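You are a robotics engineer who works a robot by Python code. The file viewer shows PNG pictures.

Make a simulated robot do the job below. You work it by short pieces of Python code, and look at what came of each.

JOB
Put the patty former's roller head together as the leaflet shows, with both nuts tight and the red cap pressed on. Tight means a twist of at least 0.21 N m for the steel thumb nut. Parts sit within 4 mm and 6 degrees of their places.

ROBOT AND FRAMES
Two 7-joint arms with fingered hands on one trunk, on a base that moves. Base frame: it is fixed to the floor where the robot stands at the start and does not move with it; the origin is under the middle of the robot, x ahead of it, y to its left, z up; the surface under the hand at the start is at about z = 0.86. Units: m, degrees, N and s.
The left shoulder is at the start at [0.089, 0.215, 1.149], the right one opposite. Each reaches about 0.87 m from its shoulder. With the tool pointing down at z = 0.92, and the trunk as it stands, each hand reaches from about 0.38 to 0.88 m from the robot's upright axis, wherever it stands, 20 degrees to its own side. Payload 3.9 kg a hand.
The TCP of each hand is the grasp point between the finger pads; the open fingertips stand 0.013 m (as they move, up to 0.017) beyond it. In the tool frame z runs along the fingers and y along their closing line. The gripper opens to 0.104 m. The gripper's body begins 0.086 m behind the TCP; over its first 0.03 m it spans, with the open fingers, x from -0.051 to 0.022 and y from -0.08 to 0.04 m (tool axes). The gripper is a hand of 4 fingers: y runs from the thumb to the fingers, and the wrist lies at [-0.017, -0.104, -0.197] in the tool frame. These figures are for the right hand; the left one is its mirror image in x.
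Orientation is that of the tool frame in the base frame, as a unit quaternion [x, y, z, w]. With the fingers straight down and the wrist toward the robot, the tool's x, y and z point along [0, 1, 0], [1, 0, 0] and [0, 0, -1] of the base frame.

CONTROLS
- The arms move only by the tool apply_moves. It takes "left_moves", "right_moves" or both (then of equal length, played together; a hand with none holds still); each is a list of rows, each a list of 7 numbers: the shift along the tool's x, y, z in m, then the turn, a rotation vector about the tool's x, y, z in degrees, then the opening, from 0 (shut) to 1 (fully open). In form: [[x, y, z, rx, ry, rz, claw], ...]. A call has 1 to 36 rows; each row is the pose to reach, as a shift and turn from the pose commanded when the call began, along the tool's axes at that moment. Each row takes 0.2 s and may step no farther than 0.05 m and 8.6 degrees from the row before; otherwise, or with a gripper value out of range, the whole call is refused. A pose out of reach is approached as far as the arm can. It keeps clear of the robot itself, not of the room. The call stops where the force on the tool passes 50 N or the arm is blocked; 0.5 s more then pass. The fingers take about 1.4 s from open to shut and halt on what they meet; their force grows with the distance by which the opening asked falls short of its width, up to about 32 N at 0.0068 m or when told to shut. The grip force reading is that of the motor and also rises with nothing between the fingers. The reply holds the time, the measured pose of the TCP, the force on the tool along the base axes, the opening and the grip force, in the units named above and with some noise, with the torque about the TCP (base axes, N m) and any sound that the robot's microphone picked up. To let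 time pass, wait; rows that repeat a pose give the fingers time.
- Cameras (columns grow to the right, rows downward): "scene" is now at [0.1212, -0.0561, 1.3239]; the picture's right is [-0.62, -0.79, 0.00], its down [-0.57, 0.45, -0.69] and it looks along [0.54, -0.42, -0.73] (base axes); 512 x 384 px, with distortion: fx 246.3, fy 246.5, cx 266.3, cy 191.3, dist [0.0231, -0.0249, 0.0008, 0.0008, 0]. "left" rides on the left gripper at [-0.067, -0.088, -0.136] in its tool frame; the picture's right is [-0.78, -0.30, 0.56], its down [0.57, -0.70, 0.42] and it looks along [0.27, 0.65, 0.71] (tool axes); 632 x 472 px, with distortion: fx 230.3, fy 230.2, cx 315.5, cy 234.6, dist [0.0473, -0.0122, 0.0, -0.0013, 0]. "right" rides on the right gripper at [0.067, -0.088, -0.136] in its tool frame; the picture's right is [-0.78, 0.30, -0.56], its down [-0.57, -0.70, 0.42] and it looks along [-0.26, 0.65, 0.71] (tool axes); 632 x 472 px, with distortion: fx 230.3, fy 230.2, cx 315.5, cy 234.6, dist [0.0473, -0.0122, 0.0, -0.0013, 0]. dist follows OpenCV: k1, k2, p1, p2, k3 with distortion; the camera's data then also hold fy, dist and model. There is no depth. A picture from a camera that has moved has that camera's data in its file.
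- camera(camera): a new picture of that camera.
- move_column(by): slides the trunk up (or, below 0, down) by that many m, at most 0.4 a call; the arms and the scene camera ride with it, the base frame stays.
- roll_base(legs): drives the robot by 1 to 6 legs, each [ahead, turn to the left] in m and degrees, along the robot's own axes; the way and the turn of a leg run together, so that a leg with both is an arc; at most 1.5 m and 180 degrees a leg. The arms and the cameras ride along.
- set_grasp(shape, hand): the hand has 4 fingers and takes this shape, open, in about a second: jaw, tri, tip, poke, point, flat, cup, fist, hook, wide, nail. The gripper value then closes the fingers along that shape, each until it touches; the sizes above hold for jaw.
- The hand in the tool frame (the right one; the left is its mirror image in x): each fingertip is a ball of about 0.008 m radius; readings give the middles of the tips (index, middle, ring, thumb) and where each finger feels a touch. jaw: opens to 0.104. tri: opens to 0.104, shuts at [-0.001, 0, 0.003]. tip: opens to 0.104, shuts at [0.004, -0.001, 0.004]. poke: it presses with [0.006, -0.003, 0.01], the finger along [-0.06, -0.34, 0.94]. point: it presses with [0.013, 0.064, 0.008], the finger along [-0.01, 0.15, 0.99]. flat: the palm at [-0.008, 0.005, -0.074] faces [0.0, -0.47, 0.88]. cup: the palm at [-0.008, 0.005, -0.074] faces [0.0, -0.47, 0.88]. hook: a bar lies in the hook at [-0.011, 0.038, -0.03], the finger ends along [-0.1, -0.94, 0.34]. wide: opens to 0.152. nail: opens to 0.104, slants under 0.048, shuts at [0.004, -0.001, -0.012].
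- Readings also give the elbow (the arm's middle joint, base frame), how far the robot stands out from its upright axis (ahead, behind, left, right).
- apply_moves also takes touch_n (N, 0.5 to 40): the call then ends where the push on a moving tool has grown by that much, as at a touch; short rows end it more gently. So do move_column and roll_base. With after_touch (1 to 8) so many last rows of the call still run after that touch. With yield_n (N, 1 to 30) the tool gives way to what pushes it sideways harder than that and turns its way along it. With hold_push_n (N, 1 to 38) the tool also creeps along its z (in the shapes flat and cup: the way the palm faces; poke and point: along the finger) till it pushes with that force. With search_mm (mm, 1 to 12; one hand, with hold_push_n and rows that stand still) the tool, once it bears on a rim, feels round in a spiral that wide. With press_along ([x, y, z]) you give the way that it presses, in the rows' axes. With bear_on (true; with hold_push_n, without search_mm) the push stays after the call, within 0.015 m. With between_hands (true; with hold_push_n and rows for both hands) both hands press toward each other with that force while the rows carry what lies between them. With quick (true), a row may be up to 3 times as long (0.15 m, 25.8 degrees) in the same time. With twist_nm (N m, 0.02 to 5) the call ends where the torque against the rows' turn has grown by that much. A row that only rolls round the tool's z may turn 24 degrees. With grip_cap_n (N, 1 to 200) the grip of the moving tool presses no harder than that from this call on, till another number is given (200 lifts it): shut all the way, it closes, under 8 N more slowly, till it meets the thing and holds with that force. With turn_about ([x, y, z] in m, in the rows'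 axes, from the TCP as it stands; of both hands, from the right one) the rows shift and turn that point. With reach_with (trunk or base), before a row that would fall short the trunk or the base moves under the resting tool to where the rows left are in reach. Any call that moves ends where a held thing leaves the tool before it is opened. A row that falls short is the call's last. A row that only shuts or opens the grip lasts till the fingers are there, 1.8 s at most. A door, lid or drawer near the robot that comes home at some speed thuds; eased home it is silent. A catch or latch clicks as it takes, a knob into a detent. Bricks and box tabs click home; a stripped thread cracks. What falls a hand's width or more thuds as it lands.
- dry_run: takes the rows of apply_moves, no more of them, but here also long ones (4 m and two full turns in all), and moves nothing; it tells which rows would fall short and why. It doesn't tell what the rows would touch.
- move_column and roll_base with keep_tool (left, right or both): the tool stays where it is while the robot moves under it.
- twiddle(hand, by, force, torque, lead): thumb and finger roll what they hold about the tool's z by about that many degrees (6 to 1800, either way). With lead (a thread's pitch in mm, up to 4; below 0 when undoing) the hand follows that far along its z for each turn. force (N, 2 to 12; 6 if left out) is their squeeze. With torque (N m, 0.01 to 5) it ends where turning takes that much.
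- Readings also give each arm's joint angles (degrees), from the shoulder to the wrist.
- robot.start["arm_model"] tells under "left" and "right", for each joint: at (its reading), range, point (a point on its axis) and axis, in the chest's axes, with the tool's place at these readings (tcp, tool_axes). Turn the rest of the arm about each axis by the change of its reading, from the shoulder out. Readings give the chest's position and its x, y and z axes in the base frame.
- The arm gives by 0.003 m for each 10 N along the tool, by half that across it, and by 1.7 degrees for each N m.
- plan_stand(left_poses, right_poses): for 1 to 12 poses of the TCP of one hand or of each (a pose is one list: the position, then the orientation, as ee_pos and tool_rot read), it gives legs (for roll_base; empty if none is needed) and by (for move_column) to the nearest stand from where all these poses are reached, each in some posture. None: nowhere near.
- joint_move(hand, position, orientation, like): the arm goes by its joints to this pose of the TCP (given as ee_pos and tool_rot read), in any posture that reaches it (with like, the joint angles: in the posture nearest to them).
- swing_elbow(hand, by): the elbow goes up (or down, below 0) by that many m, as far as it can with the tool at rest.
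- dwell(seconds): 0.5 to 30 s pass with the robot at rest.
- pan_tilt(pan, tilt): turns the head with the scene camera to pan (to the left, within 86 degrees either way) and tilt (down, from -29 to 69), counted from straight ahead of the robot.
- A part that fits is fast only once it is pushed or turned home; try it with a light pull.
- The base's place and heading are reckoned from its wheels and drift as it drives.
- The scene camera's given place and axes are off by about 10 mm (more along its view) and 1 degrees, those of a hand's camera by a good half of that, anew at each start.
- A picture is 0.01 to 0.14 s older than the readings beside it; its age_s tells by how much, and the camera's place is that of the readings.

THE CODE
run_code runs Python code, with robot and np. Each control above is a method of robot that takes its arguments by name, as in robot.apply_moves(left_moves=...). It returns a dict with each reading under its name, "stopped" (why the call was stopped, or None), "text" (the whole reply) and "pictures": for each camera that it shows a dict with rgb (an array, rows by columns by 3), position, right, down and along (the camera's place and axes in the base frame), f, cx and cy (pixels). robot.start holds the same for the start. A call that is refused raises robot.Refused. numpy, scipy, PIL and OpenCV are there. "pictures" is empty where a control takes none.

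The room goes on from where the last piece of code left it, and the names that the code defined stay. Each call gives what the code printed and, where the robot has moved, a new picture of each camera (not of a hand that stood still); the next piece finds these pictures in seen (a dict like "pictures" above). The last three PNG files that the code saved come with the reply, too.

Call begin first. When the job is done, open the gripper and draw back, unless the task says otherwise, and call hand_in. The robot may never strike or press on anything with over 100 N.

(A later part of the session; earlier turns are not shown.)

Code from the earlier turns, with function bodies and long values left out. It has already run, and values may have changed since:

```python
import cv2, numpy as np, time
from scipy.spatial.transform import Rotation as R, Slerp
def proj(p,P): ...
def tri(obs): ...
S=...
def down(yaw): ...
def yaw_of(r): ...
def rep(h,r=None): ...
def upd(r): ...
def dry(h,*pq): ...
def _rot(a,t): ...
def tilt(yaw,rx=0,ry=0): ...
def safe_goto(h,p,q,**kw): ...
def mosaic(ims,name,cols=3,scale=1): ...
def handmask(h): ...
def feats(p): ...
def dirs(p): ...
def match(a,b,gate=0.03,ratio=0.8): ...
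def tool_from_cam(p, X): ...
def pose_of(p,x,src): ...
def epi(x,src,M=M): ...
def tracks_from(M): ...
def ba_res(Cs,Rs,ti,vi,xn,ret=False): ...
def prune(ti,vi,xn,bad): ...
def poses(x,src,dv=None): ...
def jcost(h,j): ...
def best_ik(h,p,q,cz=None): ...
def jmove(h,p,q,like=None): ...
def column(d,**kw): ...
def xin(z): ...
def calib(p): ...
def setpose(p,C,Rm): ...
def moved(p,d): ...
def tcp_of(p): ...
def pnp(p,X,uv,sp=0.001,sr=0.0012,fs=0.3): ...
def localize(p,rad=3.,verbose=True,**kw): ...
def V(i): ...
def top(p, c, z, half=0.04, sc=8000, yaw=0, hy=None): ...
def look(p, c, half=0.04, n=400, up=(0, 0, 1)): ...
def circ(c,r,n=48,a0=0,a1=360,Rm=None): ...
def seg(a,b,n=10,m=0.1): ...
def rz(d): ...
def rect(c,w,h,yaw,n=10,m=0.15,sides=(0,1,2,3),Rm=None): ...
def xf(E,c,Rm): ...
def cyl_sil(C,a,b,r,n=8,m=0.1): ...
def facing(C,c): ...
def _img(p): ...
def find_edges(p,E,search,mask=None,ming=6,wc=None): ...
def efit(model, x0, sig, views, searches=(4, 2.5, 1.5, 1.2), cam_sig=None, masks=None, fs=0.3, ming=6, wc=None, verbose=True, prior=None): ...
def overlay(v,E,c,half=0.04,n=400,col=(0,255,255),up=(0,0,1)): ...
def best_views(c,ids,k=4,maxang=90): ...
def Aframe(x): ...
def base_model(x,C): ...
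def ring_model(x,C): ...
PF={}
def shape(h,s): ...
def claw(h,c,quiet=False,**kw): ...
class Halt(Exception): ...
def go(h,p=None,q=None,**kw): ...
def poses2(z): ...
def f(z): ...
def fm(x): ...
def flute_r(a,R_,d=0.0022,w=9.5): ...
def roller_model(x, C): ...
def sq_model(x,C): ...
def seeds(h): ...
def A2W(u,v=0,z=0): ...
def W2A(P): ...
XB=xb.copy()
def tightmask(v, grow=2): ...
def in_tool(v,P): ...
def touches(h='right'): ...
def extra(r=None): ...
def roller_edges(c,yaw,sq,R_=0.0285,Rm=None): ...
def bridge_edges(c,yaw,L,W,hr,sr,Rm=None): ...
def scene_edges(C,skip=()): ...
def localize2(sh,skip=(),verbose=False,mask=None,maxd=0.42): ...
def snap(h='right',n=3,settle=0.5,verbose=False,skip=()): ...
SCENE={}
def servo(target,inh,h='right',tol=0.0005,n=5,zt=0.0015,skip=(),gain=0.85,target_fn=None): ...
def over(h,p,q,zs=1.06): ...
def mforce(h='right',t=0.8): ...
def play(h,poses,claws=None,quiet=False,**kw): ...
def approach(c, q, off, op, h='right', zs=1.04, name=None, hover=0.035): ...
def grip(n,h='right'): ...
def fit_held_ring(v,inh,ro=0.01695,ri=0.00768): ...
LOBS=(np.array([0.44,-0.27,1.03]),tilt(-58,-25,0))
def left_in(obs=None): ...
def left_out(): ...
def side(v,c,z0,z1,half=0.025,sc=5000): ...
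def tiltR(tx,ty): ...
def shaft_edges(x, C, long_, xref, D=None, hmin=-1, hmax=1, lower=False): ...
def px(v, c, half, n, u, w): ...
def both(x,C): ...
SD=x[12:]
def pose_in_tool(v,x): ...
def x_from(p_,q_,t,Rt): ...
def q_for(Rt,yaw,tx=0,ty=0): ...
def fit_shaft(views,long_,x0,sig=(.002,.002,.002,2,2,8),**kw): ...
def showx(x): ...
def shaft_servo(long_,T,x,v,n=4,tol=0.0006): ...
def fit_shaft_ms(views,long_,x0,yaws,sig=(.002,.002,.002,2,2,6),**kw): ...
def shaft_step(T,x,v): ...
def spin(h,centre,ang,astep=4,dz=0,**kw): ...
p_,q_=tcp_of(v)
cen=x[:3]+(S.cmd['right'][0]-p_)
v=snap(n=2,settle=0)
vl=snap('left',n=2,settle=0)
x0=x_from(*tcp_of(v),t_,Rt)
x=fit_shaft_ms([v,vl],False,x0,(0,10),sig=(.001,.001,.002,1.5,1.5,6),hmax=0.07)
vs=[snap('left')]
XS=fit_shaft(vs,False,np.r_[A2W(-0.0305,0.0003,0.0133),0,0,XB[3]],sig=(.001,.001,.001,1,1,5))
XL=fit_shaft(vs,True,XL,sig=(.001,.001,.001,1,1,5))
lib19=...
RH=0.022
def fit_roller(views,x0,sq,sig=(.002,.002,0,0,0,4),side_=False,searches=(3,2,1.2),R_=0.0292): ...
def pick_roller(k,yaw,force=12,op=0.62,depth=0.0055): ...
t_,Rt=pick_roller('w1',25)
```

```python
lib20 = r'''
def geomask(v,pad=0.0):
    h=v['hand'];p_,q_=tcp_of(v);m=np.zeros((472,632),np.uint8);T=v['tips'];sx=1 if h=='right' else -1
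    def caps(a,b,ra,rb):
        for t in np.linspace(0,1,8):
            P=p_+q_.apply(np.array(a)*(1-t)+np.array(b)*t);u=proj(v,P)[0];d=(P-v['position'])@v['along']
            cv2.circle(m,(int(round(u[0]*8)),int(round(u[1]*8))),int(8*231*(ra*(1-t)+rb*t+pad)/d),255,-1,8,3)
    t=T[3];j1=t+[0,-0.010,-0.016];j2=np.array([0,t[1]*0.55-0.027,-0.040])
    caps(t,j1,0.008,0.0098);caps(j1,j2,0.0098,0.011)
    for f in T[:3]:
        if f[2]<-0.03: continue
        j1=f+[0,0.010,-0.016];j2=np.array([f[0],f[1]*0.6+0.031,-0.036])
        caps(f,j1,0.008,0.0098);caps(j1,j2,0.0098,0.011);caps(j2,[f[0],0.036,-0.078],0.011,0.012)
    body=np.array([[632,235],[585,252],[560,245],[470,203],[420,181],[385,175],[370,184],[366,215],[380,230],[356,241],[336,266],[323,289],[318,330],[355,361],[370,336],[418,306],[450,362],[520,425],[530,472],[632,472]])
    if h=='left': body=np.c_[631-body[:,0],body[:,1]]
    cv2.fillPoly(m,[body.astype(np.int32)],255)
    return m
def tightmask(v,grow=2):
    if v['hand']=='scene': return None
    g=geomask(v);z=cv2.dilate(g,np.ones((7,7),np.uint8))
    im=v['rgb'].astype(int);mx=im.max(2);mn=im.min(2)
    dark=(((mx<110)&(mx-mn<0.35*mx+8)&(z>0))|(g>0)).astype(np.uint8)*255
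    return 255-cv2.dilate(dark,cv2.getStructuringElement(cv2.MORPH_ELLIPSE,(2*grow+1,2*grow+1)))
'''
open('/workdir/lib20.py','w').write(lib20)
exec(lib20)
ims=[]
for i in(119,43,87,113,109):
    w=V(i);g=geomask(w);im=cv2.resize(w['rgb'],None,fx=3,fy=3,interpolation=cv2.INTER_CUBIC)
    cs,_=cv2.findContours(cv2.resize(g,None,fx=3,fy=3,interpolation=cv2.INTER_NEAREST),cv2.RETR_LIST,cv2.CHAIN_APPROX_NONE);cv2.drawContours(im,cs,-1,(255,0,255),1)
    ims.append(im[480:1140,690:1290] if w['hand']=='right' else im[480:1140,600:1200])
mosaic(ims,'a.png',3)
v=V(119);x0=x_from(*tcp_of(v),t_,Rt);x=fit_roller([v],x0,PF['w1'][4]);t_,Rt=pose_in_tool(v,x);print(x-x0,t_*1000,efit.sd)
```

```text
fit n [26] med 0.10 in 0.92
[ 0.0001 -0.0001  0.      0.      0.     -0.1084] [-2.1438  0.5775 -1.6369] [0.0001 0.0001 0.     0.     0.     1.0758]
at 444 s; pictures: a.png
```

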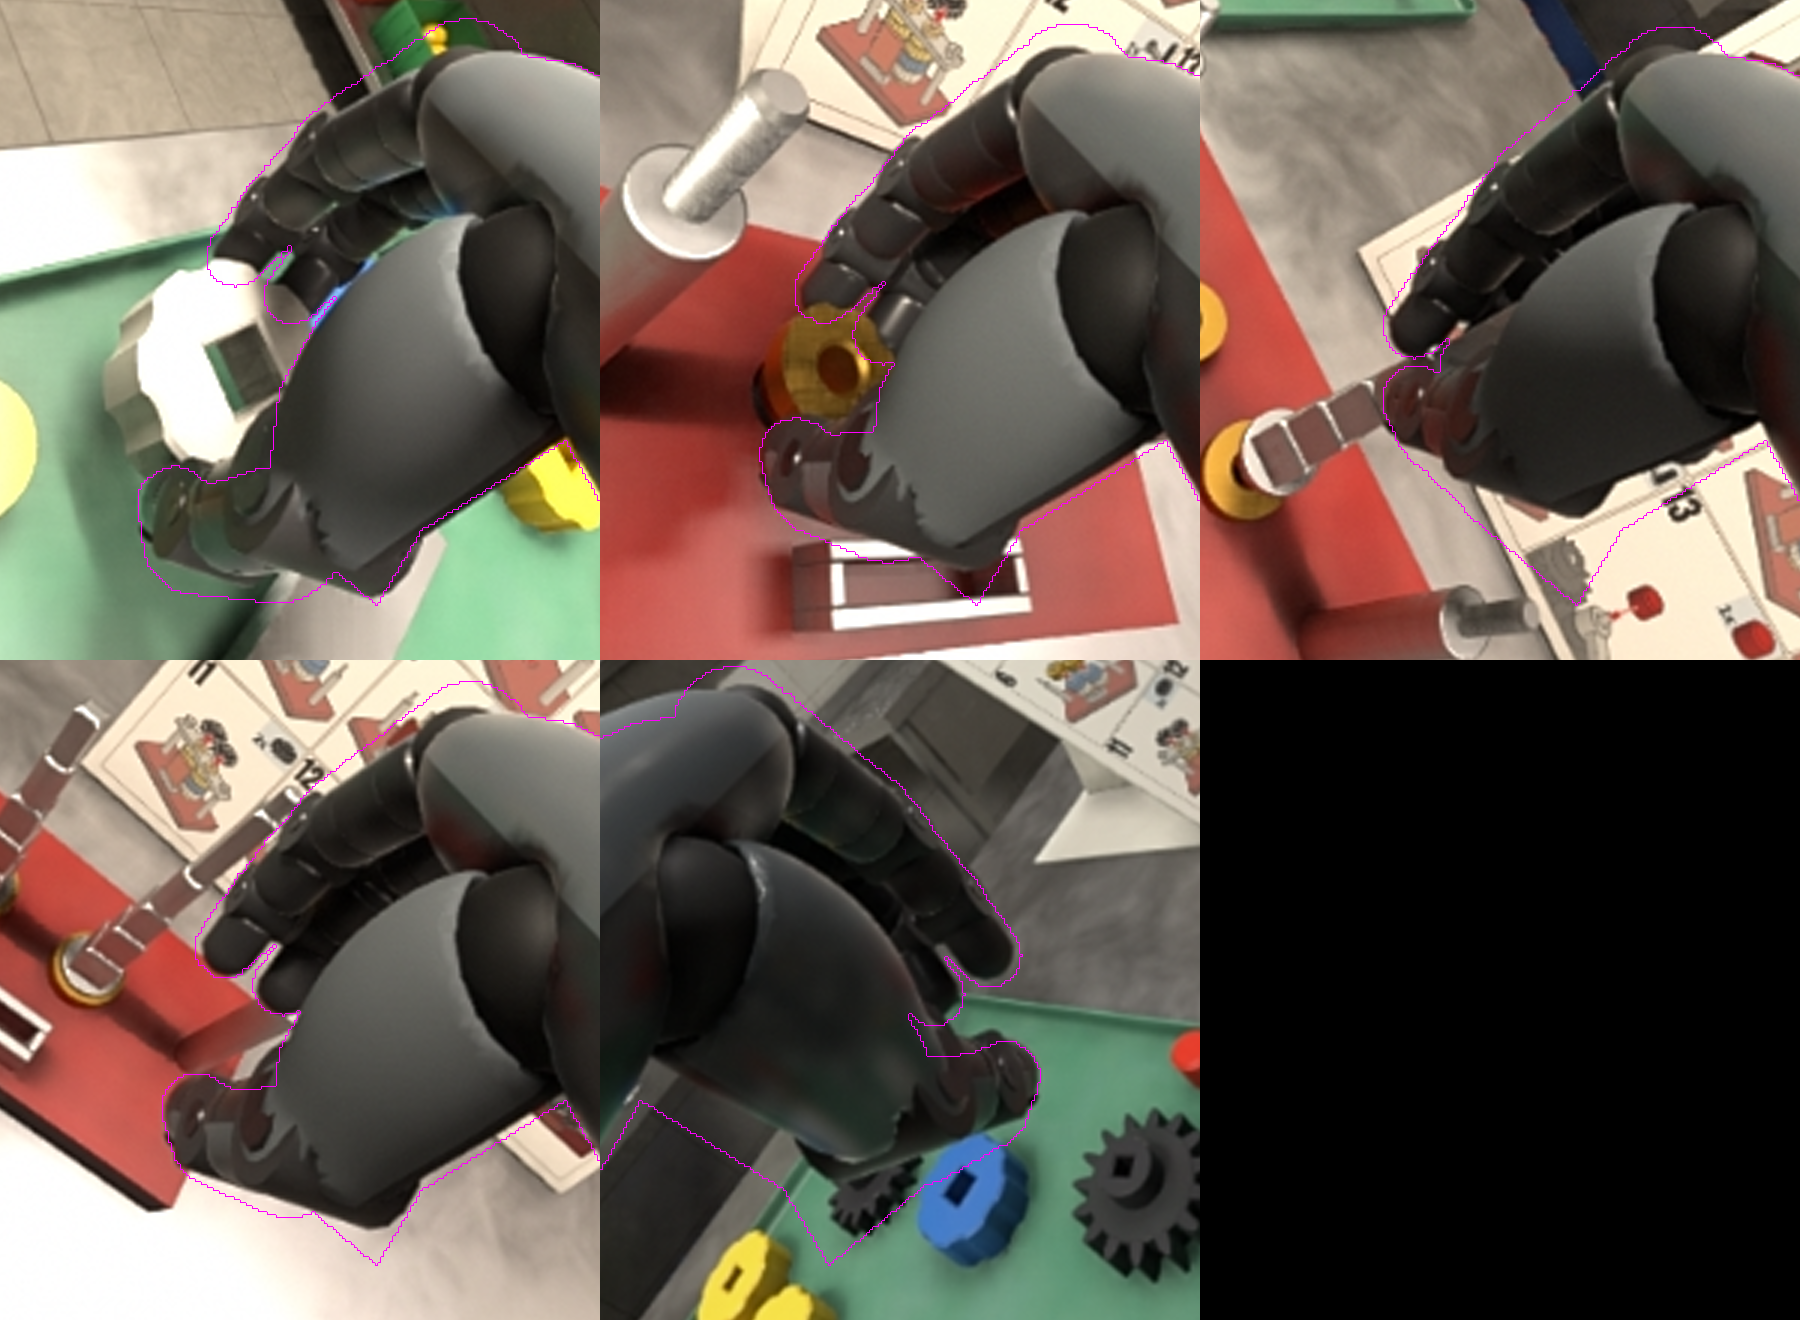

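```python
lib21 = r'''
def q_near(Rt,yaw,pref):
    best=None
    for k in range(4):
        q=q_for(Rt,yaw+90*k);d=abs((yaw_of(q)-pref+180)%360-180)
        if best is None or d<best[0]: best=(d,q)
    return best[1]
def shaft_pt(X,h): return X[:3]+tiltR(X[3],X[4])@[0,0,h]
def roller_over(k,long_,t_,Rt,pref):
    X=XL if long_ else XS;ht=SD[13] if long_ else SD[11]
    q=q_near(Rt,X[5],pref);T=shaft_pt(X,ht+0.006+RH);p=T-q.apply(t_);print('tool yaw',yaw_of(q))
    over('right',p,q,1.10)
    left_in()
    r=go('right',p,step=0.008,touch_n=3)
    if r['stopped']: raise Halt('touch')
    v,e=servo(T,t_,tol=0.0008,n=3)
    vl=snap('left',settle=0);x0=x_from(*tcp_of(v),t_,Rt)
    x=fit_roller([v,vl],x0,PF[k][4],sig=(.001,.001,.001,1.5,1.5,2),side_=True);print('held  ',showx(x0));print('fitted',showx(x));print('shaft ',showx(X))
    mosaic([overlay(w,[fit_roller.model(x,w['position']),shaft_edges(X,w['position'],long_,X)],x[:3]-[0,0,0.03],0.075,600) for w in(v,vl)],'a.png',2)
    return x,v,vl,e
'''
open('/workdir/lib21.py','w').write(lib21)
exec(lib21)
x,v,vl,e=roller_over('w1',True,t_,Rt,20)
```

```text
tool yaw 24.145728669719944
right t=447.4 pos [ 0.515  -0.1857  1.1007] yaw 25.0 z [ 0.005 -0.003 -1.   ] F [0.2, -0.5, 0.1] T [-0.01, -0.02, 0.0] w 0.0245 g 0.1 stop: stopped in row 6 (right hand): the held thing left the tool; the commanded pose is now the measured one
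Traceback (most recent call last):
  File "code64", line 25, in <module>
    x,v,vl,e=roller_over('w1',True,t_,Rt,20)
             ~~~~~~~~~~~^^^^^^^^^^^^^^^^^^^^
Halt: stopped stopped in row 6 (right hand): the held thing left the tool; the commanded pose is now the measured one
at 447 s; pictures: scene, right
```

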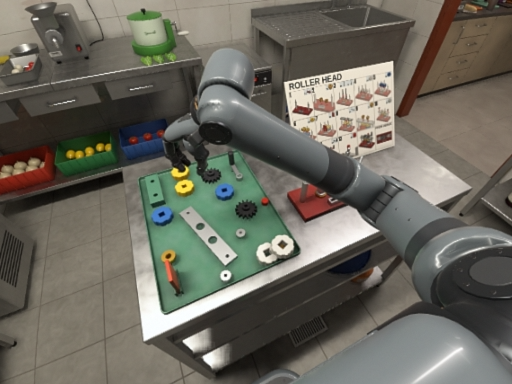

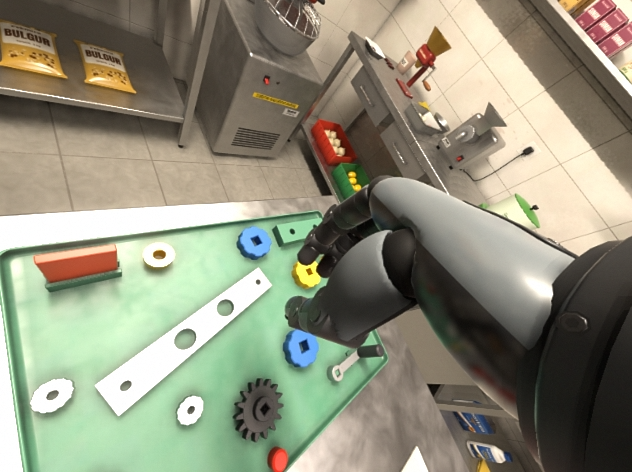

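```python
print(extra());print(S.last['right_fingertips'],S.last.get('right_touch'))
print(S.shots[119]['tips'],S.shots[118]['tips'])
S.claw['right']=0.62
for k in('w2','bu3'): SCENE.pop(k,None)
vs=[]
for p,q in[([0.47,-0.33,1.06],down(10)),([0.42,-0.36,1.04],down(-15))]:
    go('right',p,q);vs.append(snap(verbose=True))
go('right',[0.46,-0.36,1.06],down(45));vs.append(snap(verbose=True))
mosaic([overlay(w,scene_edges(w['position']),np.array([0.37,-0.26,0.88]),0.13,900) for w in vs[:2]],'a.png',2)
mosaic([overlay(vs[2],scene_edges(vs[2]['position']),np.array([0.37,-0.26,0.88]),0.13,900)],'b.png',1)
```

```text
["right joints allow a turn about the tool's z of: [170.0, -200.0]", 'heard: thud', 'stopped in row 6 (right hand): the held thing left the tool; the commanded pose is now the measured one']
[[0.0095, 0.0194, 0.0045], [-0.0109, 0.02, 0.0042], [-0.0295, -0.0077, -0.0537], [-0.0003, -0.0203, 0.0027]] None
[[ 0.0098  0.0321  0.0041]
 [-0.0108  0.0328  0.0039]
 [-0.0307 -0.0047 -0.0641]
 [ 0.0002 -0.0346  0.0032]] [[ 0.0098  0.0321  0.0041]
 [-0.0108  0.0328  0.0039]
 [-0.0305 -0.0064 -0.0626]
 [ 0.0002 -0.0346  0.0032]]
loc edges 320 sift 133 d [-0.48  0.7  -0.91] [-0.05 -0.11 -0.01] med 0.20
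loc edges 342 sift 81 d [-0.64  0.32 -0.65] [ 0.05 -0.07  0.01] med 0.15
loc edges 255 sift 119 d [ 0.1  -0.12 -0.91] [-0.06 -0.   -0.05] med 0.29
at 456 s; pictures: scene, right, a.png, b.png
```

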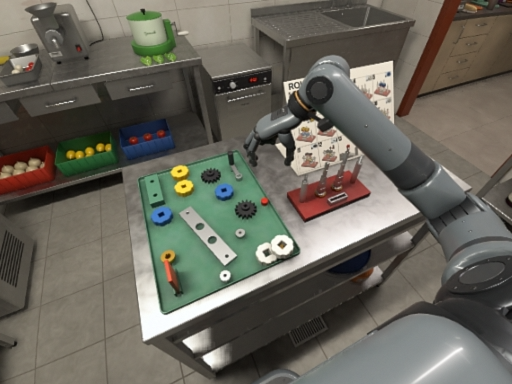

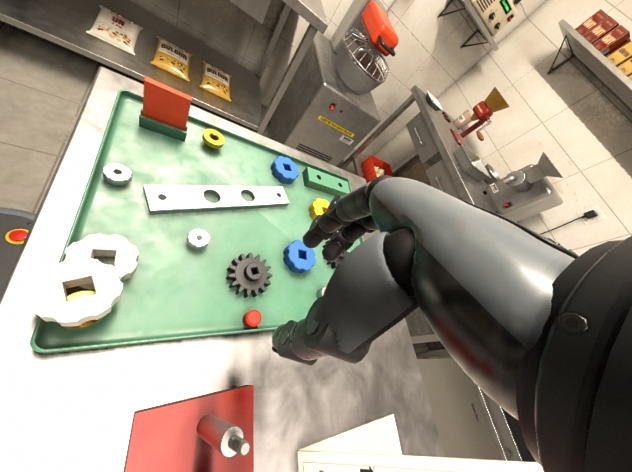

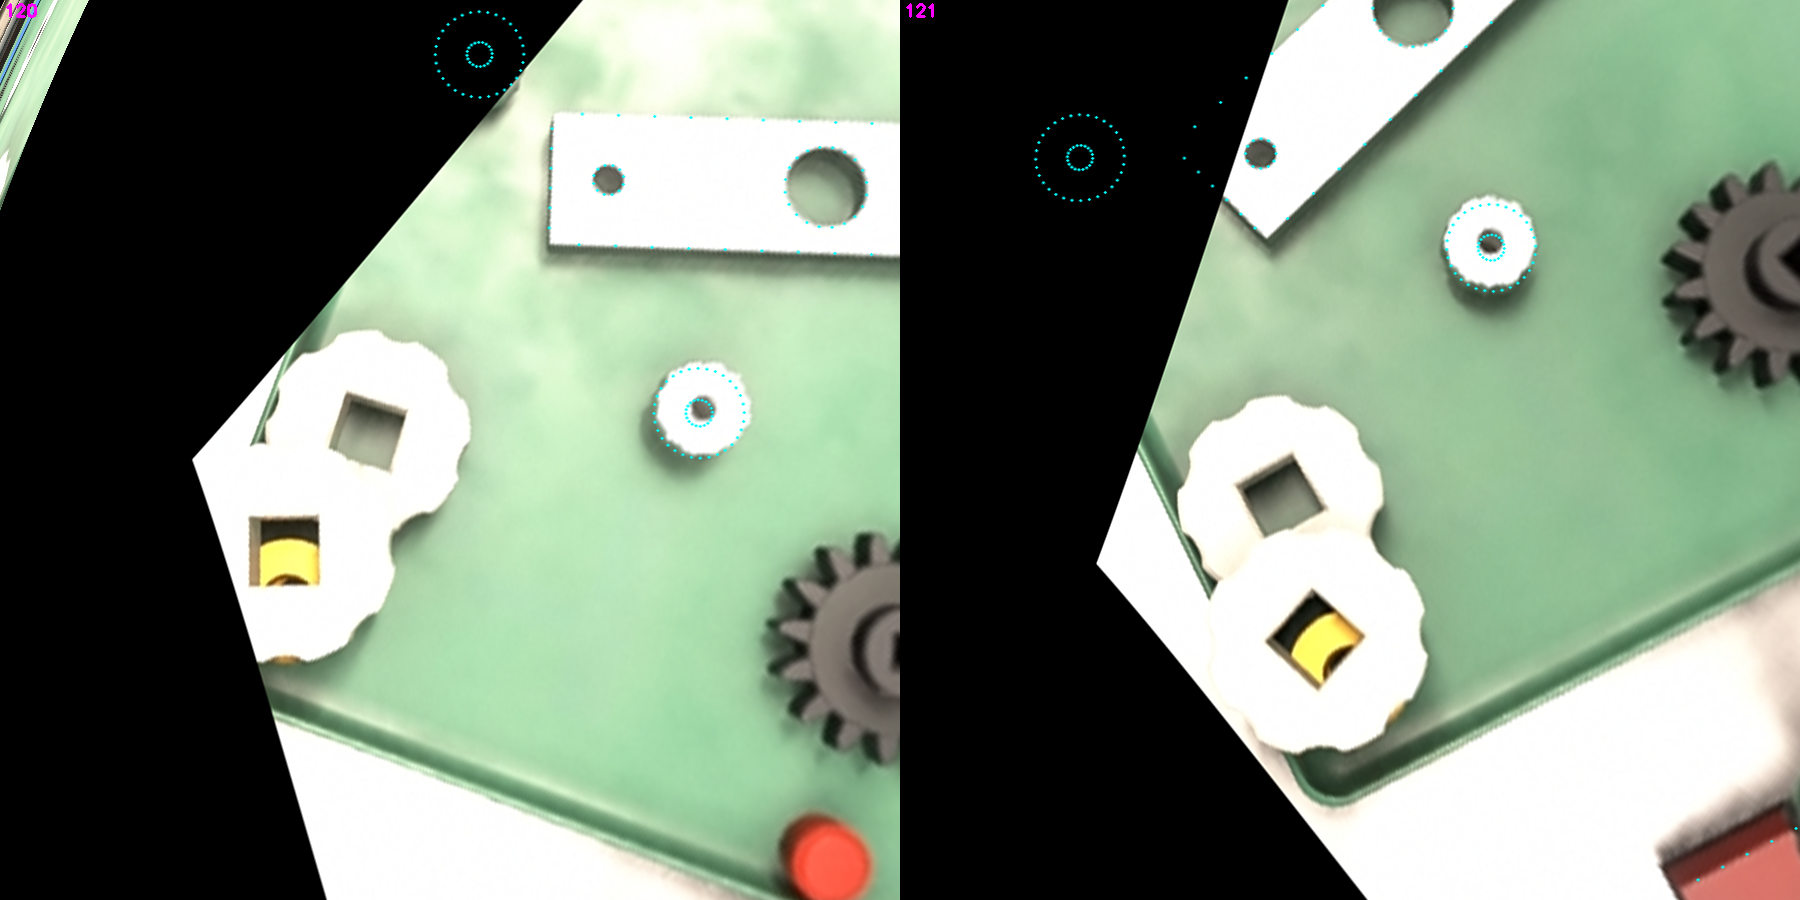

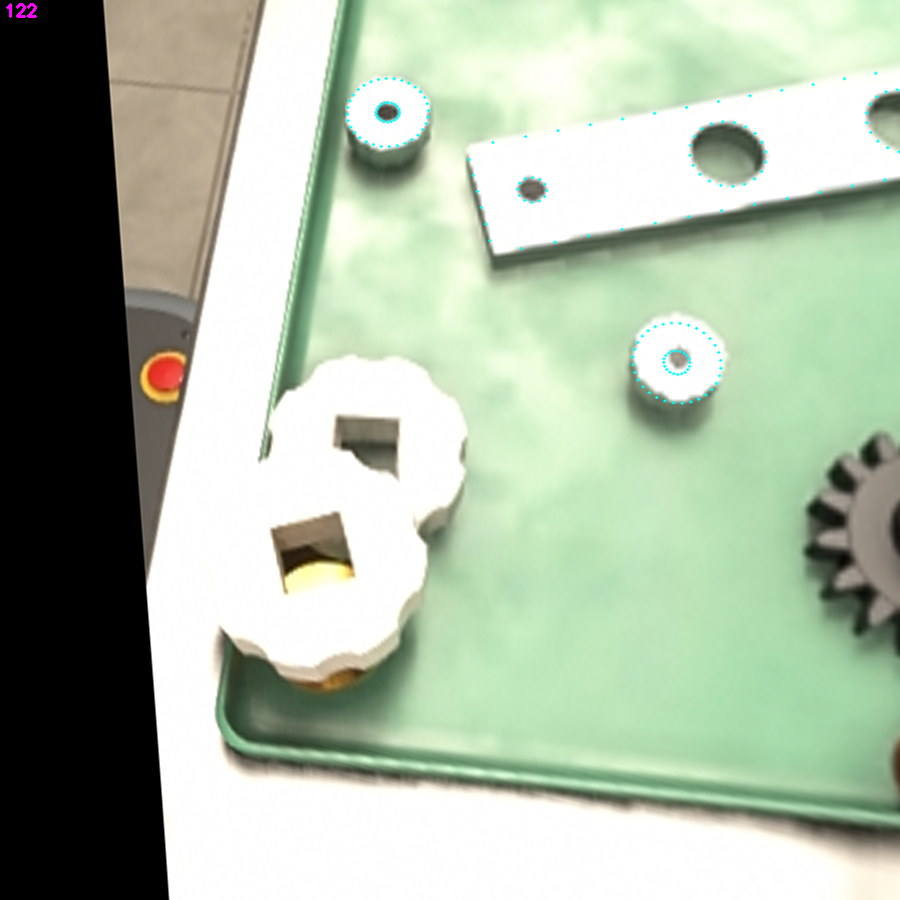

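```python
c0=np.array([0.37,-0.26,0.88])
up=tri([px(vs[0],c0,.13,900,285,551),px(vs[1],c0,.13,900,1316-900,639),px(vs[2],c0,.13,900,313,557)]);print(up)
lo=tri([px(vs[0],c0,.13,900,368,433),px(vs[1],c0,.13,900,1281-900,497),px(vs[2],c0,.13,900,366,447)]);print(lo)
def best_roller(views,c,sq,sig):
    out=[]
    for yw in range(0,90,15):
        x=np.r_[c,0,0,yw]
        x,_=efit(lambda x,C:roller_edges(x[:3],x[5],sq,0.0292,tiltR(x[3],x[4])),x,sig,views,masks=[tightmask(w) for w in views],searches=(4,2.5,1.5,1.2),verbose=False);out.append((efit.inl,x))
    i,x=max(out,key=lambda a:a[0]);print(i,x);return x
xu=best_roller(vs,up[0],0.0181,(.002,.002,.002,3,3,8));xl_=best_roller(vs,[*lo[0][:2],0.8845],0.0181,(.002,.002,.001,1,1,8))
x,_=efit(ring_model,PF['n1'],[.003,.003,.001,0,0],vs,searches=(4,2,1.2));print(x,PF['n1']);PF['n1']=x
SCENE['n1']=(lambda x:lambda C:ring_model(x,C))(x.copy())
mosaic([overlay(w,[roller_edges(x[:3],x[5],0.0181,0.0292,tiltR(x[3],x[4])) for x in(xu,xl_)],xu[:3],0.07,600) for w in vs],'a.png',3)
for cz in(1.25,1.31,1.36):
    for yw in(-30,0,30): print(cz,yw,best_ik('right',xu[:3],down(yw),cz),best_ik('right',xu[:3]+[0,0,0.1],down(yw),cz))
```

```text
(array([ 0.3291, -0.2928,  0.9047]), [0.00010671321020075287, 0.0001278765291039255, 5.129396735474322e-05])
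(array([ 0.3463, -0.2576,  0.8857]), [0.00019811038409509618, 0.00014597444193722306, 6.373898704923342e-05])
0.9642857142857143 [ 0.3293 -0.2925  0.908  -0.1001  2.9438  6.1794]
0.8869565217391304 [  0.346   -0.2573   0.8855  -0.8259  -0.3255 -11.5458]
fit n [52, 52, 48] med 0.29 in 0.75
[ 0.4413 -0.2413  0.882   0.0131  0.0039] [ 0.4409 -0.2425  0.8795  0.0131  0.0039]
1.25 -30 (array([-18.3237,  27.9674, -31.2488, 139.8145, -14.72  , -85.3694,  50.2823]), 1.2491797911577087) (None, None)
1.25 0 (array([-24.2721,  -1.5367, -15.2236, 141.    ,   0.1988, -82.0839, -10.1289]), 1.5878381860576725) (None, None)
1.25 30 (array([-17.9429,  41.2324, -10.811 , 141.    ,  43.7253, -70.7431, -10.7756]), 1.116778039935741) (None, None)
1.31 -30 (array([-20.6913,  30.4162, -33.5647, 131.4687, -17.1531, -74.8954,  56.0187]), 0.8169659979591978) (array([-21.7938,  -3.7937, -26.1395, 141.    , -28.1832, -88.3134,  21.1079]), 1.7032091510600829)
1.31 0 (array([-13.0687,  62.6872, -37.8907, 135.3342,   5.9845, -52.7145,  50.9088]), 0.7531986378401051) (None, None)
1.31 30 (array([-15.3164,  58.9431, -24.6032, 134.17  ,  41.2272, -48.8843,  -0.5049]), 0.699384745892092) (array([  -8.0355,  -15.7963,    1.8249,  141.    ,   14.8435, -109.0551,  -46.3993]), 2.4241899696760885)
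1.36 -30 (array([-16.1704,  40.2383, -40.7657, 124.0925, -16.8328, -68.6419,  70.0648]), 0.5443995678970425) (array([-17.1631,  33.823 , -33.1137, 139.1296, -12.8582, -83.8383,  56.0732]), 1.179064854720405)
1.36 0 (array([-11.329 ,  59.6977, -43.6554, 126.6675,   0.051 , -46.8354,  53.7648]), 0.4601404855170148) (array([-24.0737,  17.0296, -18.1926, 141.    ,   6.1736, -76.0255,   5.5627]), 1.2837379140844496)
1.36 30 (array([ -2.2165,  71.0097, -46.9702, 126.4523,  31.2037, -31.2944,  16.6503]), 0.4245317313385999) (array([-16.3067,  60.0179, -17.1395, 140.6044,  46.1533, -55.5558,   0.4618]), 1.001474006714917)
at 456 s; pictures: a.png
```

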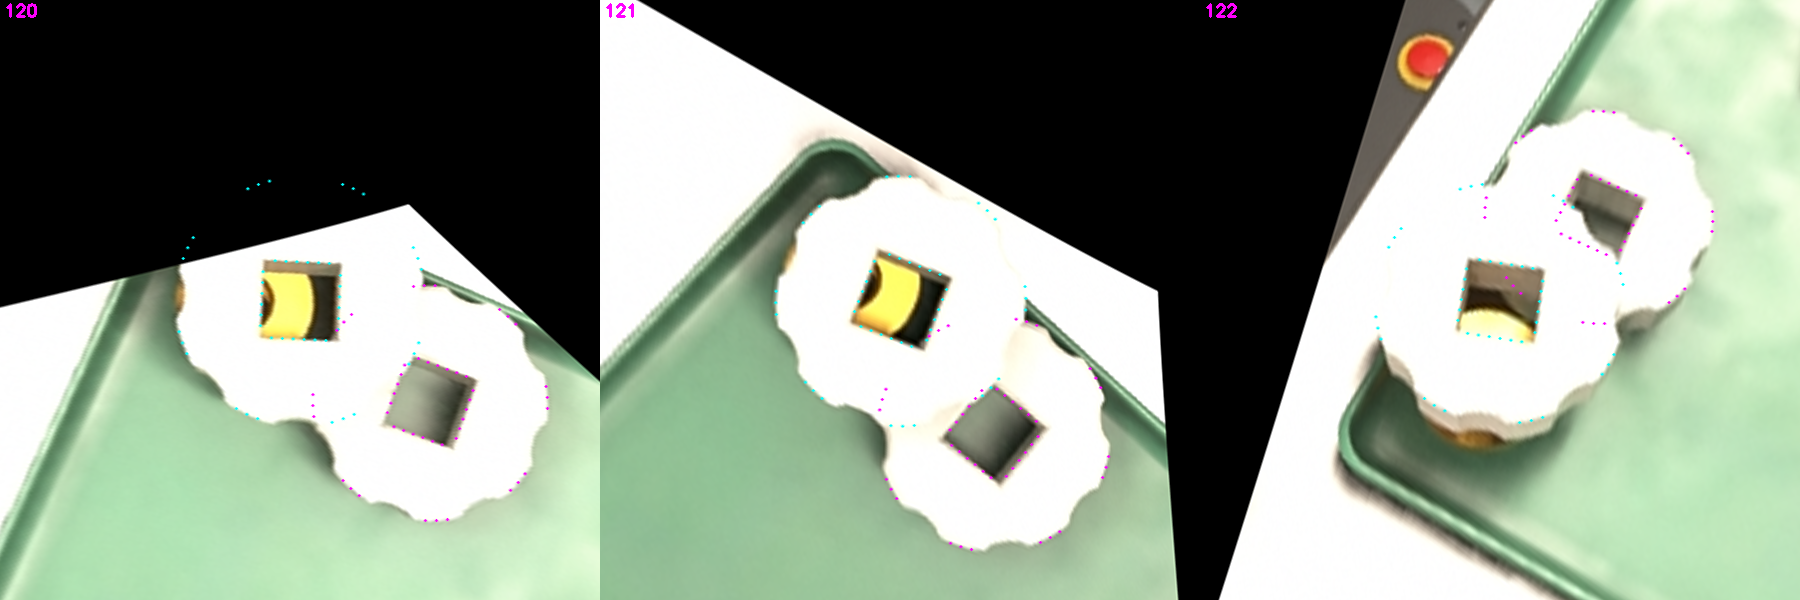

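```python
PF['w2']=np.r_[xl_[:2],0.8845,xl_[5],0.0181,0.0292]
column(0.11)
off=np.array([-0.0015,0.0006,0.0037-0.0115])
q=R.from_matrix(tiltR(xu[3],xu[4]))*down(xu[5]+22.5)
c=xu[:3];p=c-q.apply(off)
go('right',[0.38,-0.32,1.0],q);S.claw['right']=0.66
go('right',p+[0,0,0.04],step=0.02);print(S.last['right_joint angles'])
v,e=servo(c+[0,0,0.04],off,tol=0.001,n=2,zt=0.002)
r=go('right',S.cmd['right'][0]+[0,0,-0.04]+e,step=0.006,touch_n=3);rep('right')
v,e=servo(c,off,tol=0.0008,n=3,zt=0.0008)
x=fit_roller([v],xu,0.0181);print(x,in_tool(v,x[:3])*1000)
mosaic([overlay(v,fit_roller.model(x,v['position']),x[:3],0.07,600)],'a.png',1)
```

```text
chest [0.001, -0.0, 1.3604] None
[-16.8, 44.5, -21.0, 130.9, 39.3, -59.9, -9.0]
  servo err [ 0.53 -2.08 -0.32]
  servo err [0.12 0.79 0.67]
right t=465.7 pos [ 0.3275 -0.2928  0.9   ] yaw 29.0 z [-0.054  0.004 -0.999] F [0.6, 0.0, 0.0] T [0.01, 0.0, 0.02] w 0.0687 g 0.0 stop: None
  servo err [0.43 0.07 0.25]
fit n [22] med 0.15 in 0.73
[ 0.3285 -0.2921  0.908  -0.1001  2.9438  7.5684] [-0.8502  0.505  -8.0241]
at 466 s; pictures: scene, right, left, a.png
```

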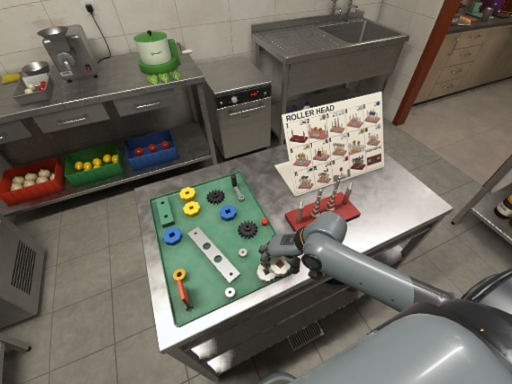

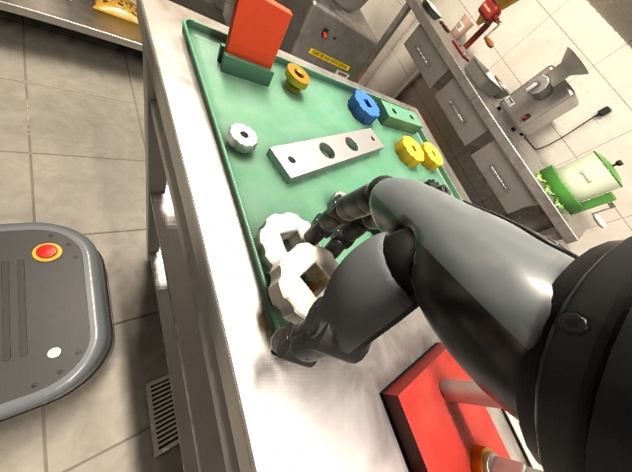

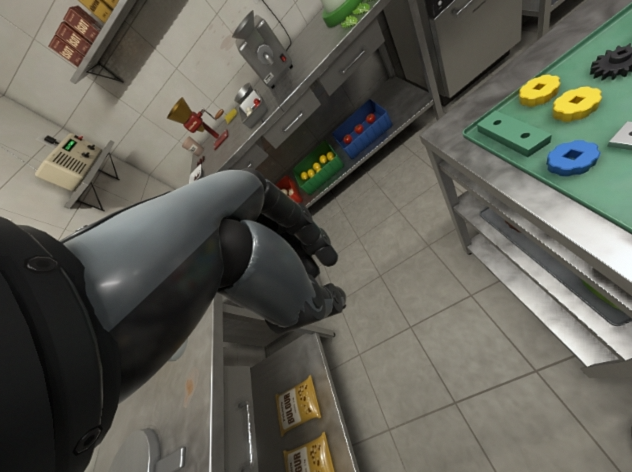

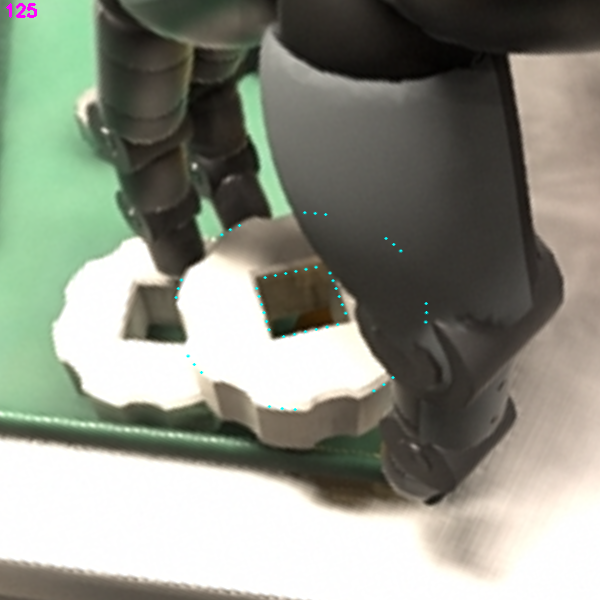

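```python
grip(9)
v=snap(settle=0);x=fit_roller([v],x,0.0181);t_,Rt=pose_in_tool(v,x);print(t_*1000)
go('right',S.cmd['right'][0]+[0,0,0.008],step=0.004)
q=q_for(Rt,x[5])
go('right',np.array([0.405,-0.315,0.916])-q.apply(t_),q,step=0.012)
go('right',np.array([0.405,-0.315,0.890])-q.apply(t_),step=0.008)
ims=[]
def chk(tag):
    v=snap(n=2,settle=0);x0=x_from(*tcp_of(v),t_,Rt)
    x,_=efit(lambda x,C:roller_edges(x[:3],x[5],0.0181,0.0292,tiltR(x[3],x[4])),x0,(.002,.002,0,0,0,4),[v],masks=[tightmask(v)],verbose=False,searches=(3,2,1.2))
    t2,R2=pose_in_tool(v,x);print(tag,S.last['clock'],(t2*1000).round(2),'dyaw %.1f'%(x[5]-x0[5]),S.last['right_grasp_force'],S.last['right_fingertips'],S.last.get('right_touch'))
    ims.append(cv2.resize(v['rgb'][220:350,245:375],(390,390),interpolation=cv2.INTER_CUBIC))
chk('start')
for k in range(2):
    upd(robot.dwell(seconds=4));chk('dwell')
p0=S.cmd['right'][0].copy()
for k in range(3):
    for d in([0.03,0.0,0],[0,0,0],[0,0,0.03],[0,0,0]): go('right',p0+d,ease=False)
    chk('shake')
mosaic(ims,'a.png',3)
```

```text
grip w 0.0505 g 9.3 F [-0.04, -0.01, -0.02] touch [[0.0082, 0.0279, 0.0055], [-0.009, 0.0281, 0.0034], None, [-0.0002, -0.0289, 0.0037]] tips [[0.0102, 0.0337, 0.0046], [-0.0108, 0.0331, 0.0039], [-0.0302, -0.0065, -0.0601], [-0.0014, -0.0346, 0.003]]
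fit n [20] med 0.17 in 0.75
[-0.8925 -0.6424 -8.0507]
start 473.0 [-0.68 -1.11 -8.05] dyaw 0.4 8.9 [[0.0102, 0.0337, 0.0046], [-0.0108, 0.0331, 0.0039], [-0.03, -0.0053, -0.0639], [0.0002, -0.0355, 0.0026]] [[0.0085, 0.0269, 0.0039], [-0.0084, 0.0282, 0.0041], None, [-0.0008, -0.0291, 0.0032]]
dwell 477.0 [-0.88 -1.35 -8.05] dyaw -0.4 8.4 [[0.0098, 0.0316, 0.004], [-0.0108, 0.0331, 0.0039], [-0.0302, -0.0039, -0.0655], [0.0002, -0.0355, 0.0026]] [[0.0081, 0.0278, 0.0038], [-0.0088, 0.0274, 0.0044], None, [-0.001, -0.0288, 0.0034]]
dwell 481.0 [-0.91 -1.39 -8.05] dyaw -0.4 8.8 [[0.0098, 0.0316, 0.004], [-0.0108, 0.0331, 0.0039], [-0.0302, -0.0039, -0.0655], [0.0002, -0.0355, 0.0026]] [[0.0085, 0.0275, 0.0046], [-0.009, 0.0279, 0.0044], None, [-0.0003, -0.0289, 0.0033]]
shake 485.1 [-1.09 -1.32 -8.05] dyaw 0.4 8.7 [[0.0098, 0.0316, 0.004], [-0.0108, 0.0331, 0.0039], [-0.0302, -0.0039, -0.0655], [-0.0013, -0.0349, 0.0038]] [[0.0074, 0.0271, 0.0046], [-0.0097, 0.0276, 0.0036], None, [-0.0014, -0.0289, 0.0026]]
shake 489.1 [-0.89 -1.39 -8.05] dyaw -0.2 8.9 [[0.0098, 0.0316, 0.004], [-0.0108, 0.0331, 0.0039], [-0.0302, -0.0039, -0.0655], [0.0004, -0.0352, 0.0033]] [[0.0081, 0.0262, 0.0036], [-0.0093, 0.0279, 0.0044], None, [-0.0011, -0.03, 0.0029]]
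shake 493.1 [-0.9  -1.4  -8.05] dyaw -0.3 9.0 [[0.0098, 0.0316, 0.004], [-0.0108, 0.0331, 0.0039], [-0.0302, -0.0039, -0.0655], [0.0004, -0.0352, 0.0033]] [[0.0084, 0.0272, 0.004], [-0.0088, 0.0282, 0.0029], None, [-0.0007, -0.0293, 0.0026]]
at 493 s; pictures: scene, right, a.png
```

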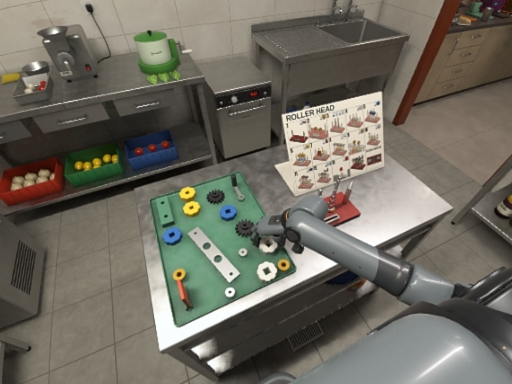

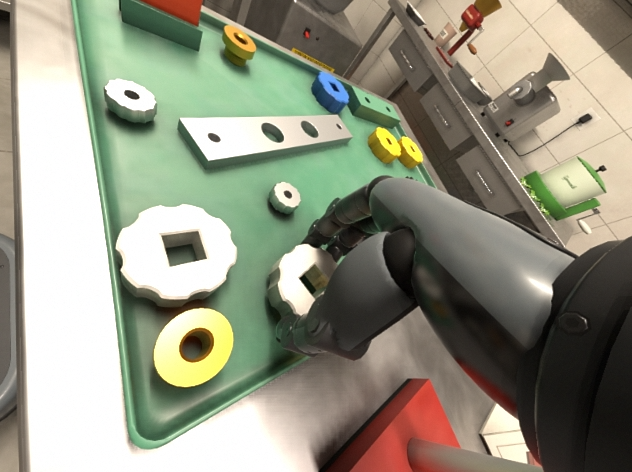

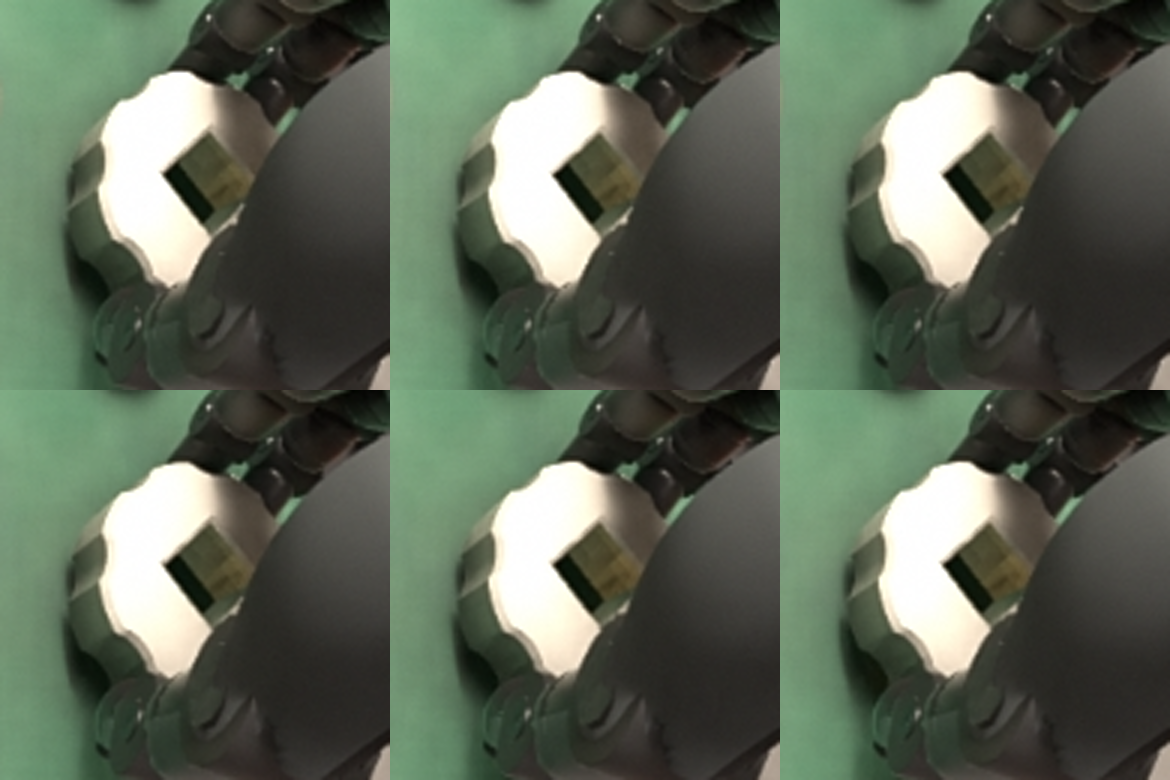

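```python
lib22 = r'''
def roller_over(k,long_,t_,Rt,pref,left=True):
    X=XL if long_ else XS;ht=SD[13] if long_ else SD[11]
    q=q_near(Rt,X[5],pref);T=shaft_pt(X,ht+0.006+RH);p=T-q.apply(t_);print('tool yaw',yaw_of(q))
    # low over the tray, rise beside the base, then across
    w=A2W(-0.20,0.02,0);p0=S.cmd['right'][0]
    go('right',[p0[0],p0[1],max(p0[2],0.965)],step=0.012)
    go('right',[w[0],w[1],0.985],q,step=0.018,astep=5)
    zs=max(p[2]+0.008,1.065)
    go('right',[w[0],w[1],zs],step=0.018)
    go('right',[p[0],p[1],zs],step=0.018)
    if left: left_in()
    r=go('right',p,step=0.008,touch_n=3)
    if r['stopped']: raise Halt('touch')
    v,e=servo(T,t_,tol=0.0008,n=3)
    views=[v]+([snap('left',settle=0)] if left else []);x0=x_from(*tcp_of(v),t_,Rt)
    x=fit_roller(views,x0,PF[k][4],sig=(.001,.001,.001,1.5,1.5,2),side_=True);print('held  ',showx(x0));print('fitted',showx(x));print('shaft ',showx(X))
    mosaic([overlay(w,[fit_roller.model(x,w['position']),shaft_edges(X,w['position'],long_,X)],x[:3]-[0,0,0.03],0.075,600) for w in views],'a.png',2)
    return x,v,views[-1],e
'''
open('/workdir/lib22.py','w').write(lib22)
exec(lib22)
t_=np.array([-0.0009,-0.0014,-0.00805])
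print(best_ik('left',*LOBS))
x,v,vl,e=roller_over('w1',True,t_,Rt,10)
```

```text
(array([ 29.3599,  23.1558, -66.9353, 105.5305,  -7.5531, -44.1251,  50.57  ]), 0.16117832476069474)
tool yaw 8.155356119180695
  servo err [-0.09 -0.87  2.82]
  servo err [ 0.15  0.19 -0.73]
fit n [27, 50] med 0.17 in 0.75
held   uvz [ 30.42  -0.58 191.06] lean(u,v) 0.14 0.07 yaw 1.7
fitted uvz [ 30.51   1.05 190.23] lean(u,v) -2.79 -3.53 yaw 1.0
shaft  uvz [30.13 -0.61 13.33] lean(u,v) 0.02 0.04 yaw 1.6
at 509 s; pictures: scene, right, left, a.png
```

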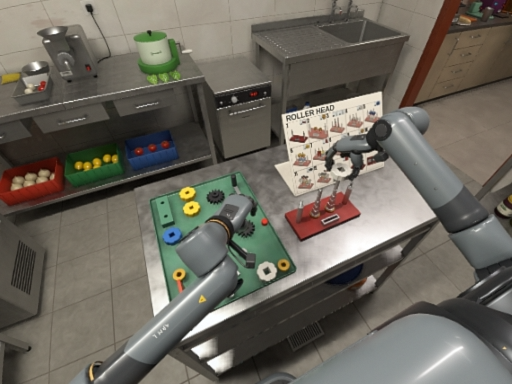

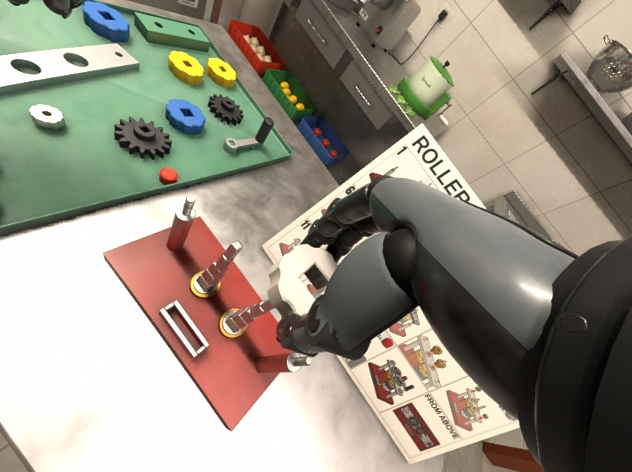

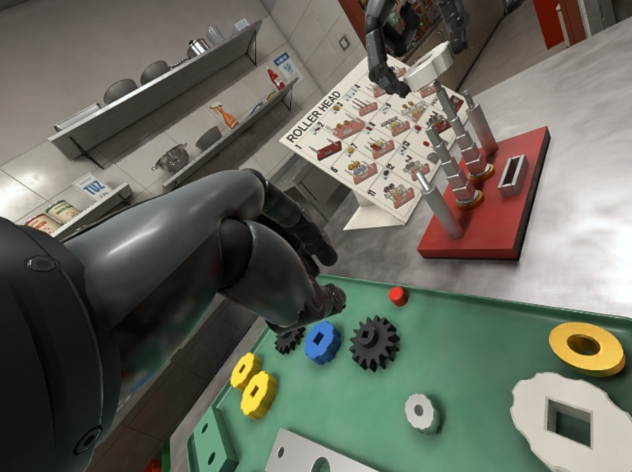

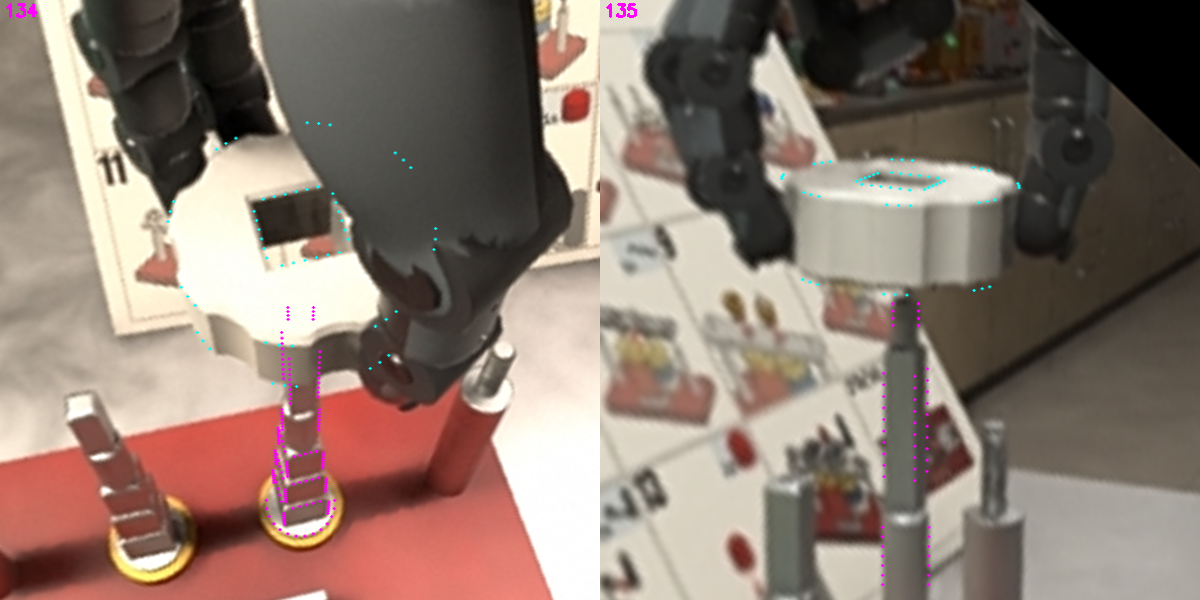

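```python
x0=x_from(*tcp_of(v),t_,Rt)
def mod(x,C):
    a=facing(C,x0[:3]);Eb=[circ([0,0,-x[6]],0.029,3,45*k+22.5-8,45*k+22.5+8) for k in range(8) if np.cos(np.radians(x0[5]+45*k+22.5-a))>0.3]
    return np.vstack([roller_edges(x[:3],x[5],0.0181,0.029,tiltR(x[3],x[4])),xf(np.vstack(Eb),x[:3],tiltR(x[3],x[4])@rz(x[5]))])
for tl_ in(0,1.5):
    x,_=efit(mod,np.r_[x0,0.0195],(.001,.001,.001,tl_,tl_,2,.002),[v,vl],masks=[tightmask(v),None],searches=(2,1.5,1.2));print(showx(x),x[6])
mosaic([overlay(w,mod(x,w['position']),x[:3]-[0,0,0.01],0.045,700) for w in(v,vl)],'a.png',2)
```

```text
fit n [20, 49] med 0.28 in 0.70
uvz [ 30.36  -0.12 190.38] lean(u,v) 0.14 0.07 yaw 2.4 0.020678116989260517
fit n [28, 56] med 0.21 in 0.79
uvz [ 30.47   0.5  190.55] lean(u,v) -1.70 -4.14 yaw 1.5 0.019336382396734526
at 509 s; pictures: a.png
```

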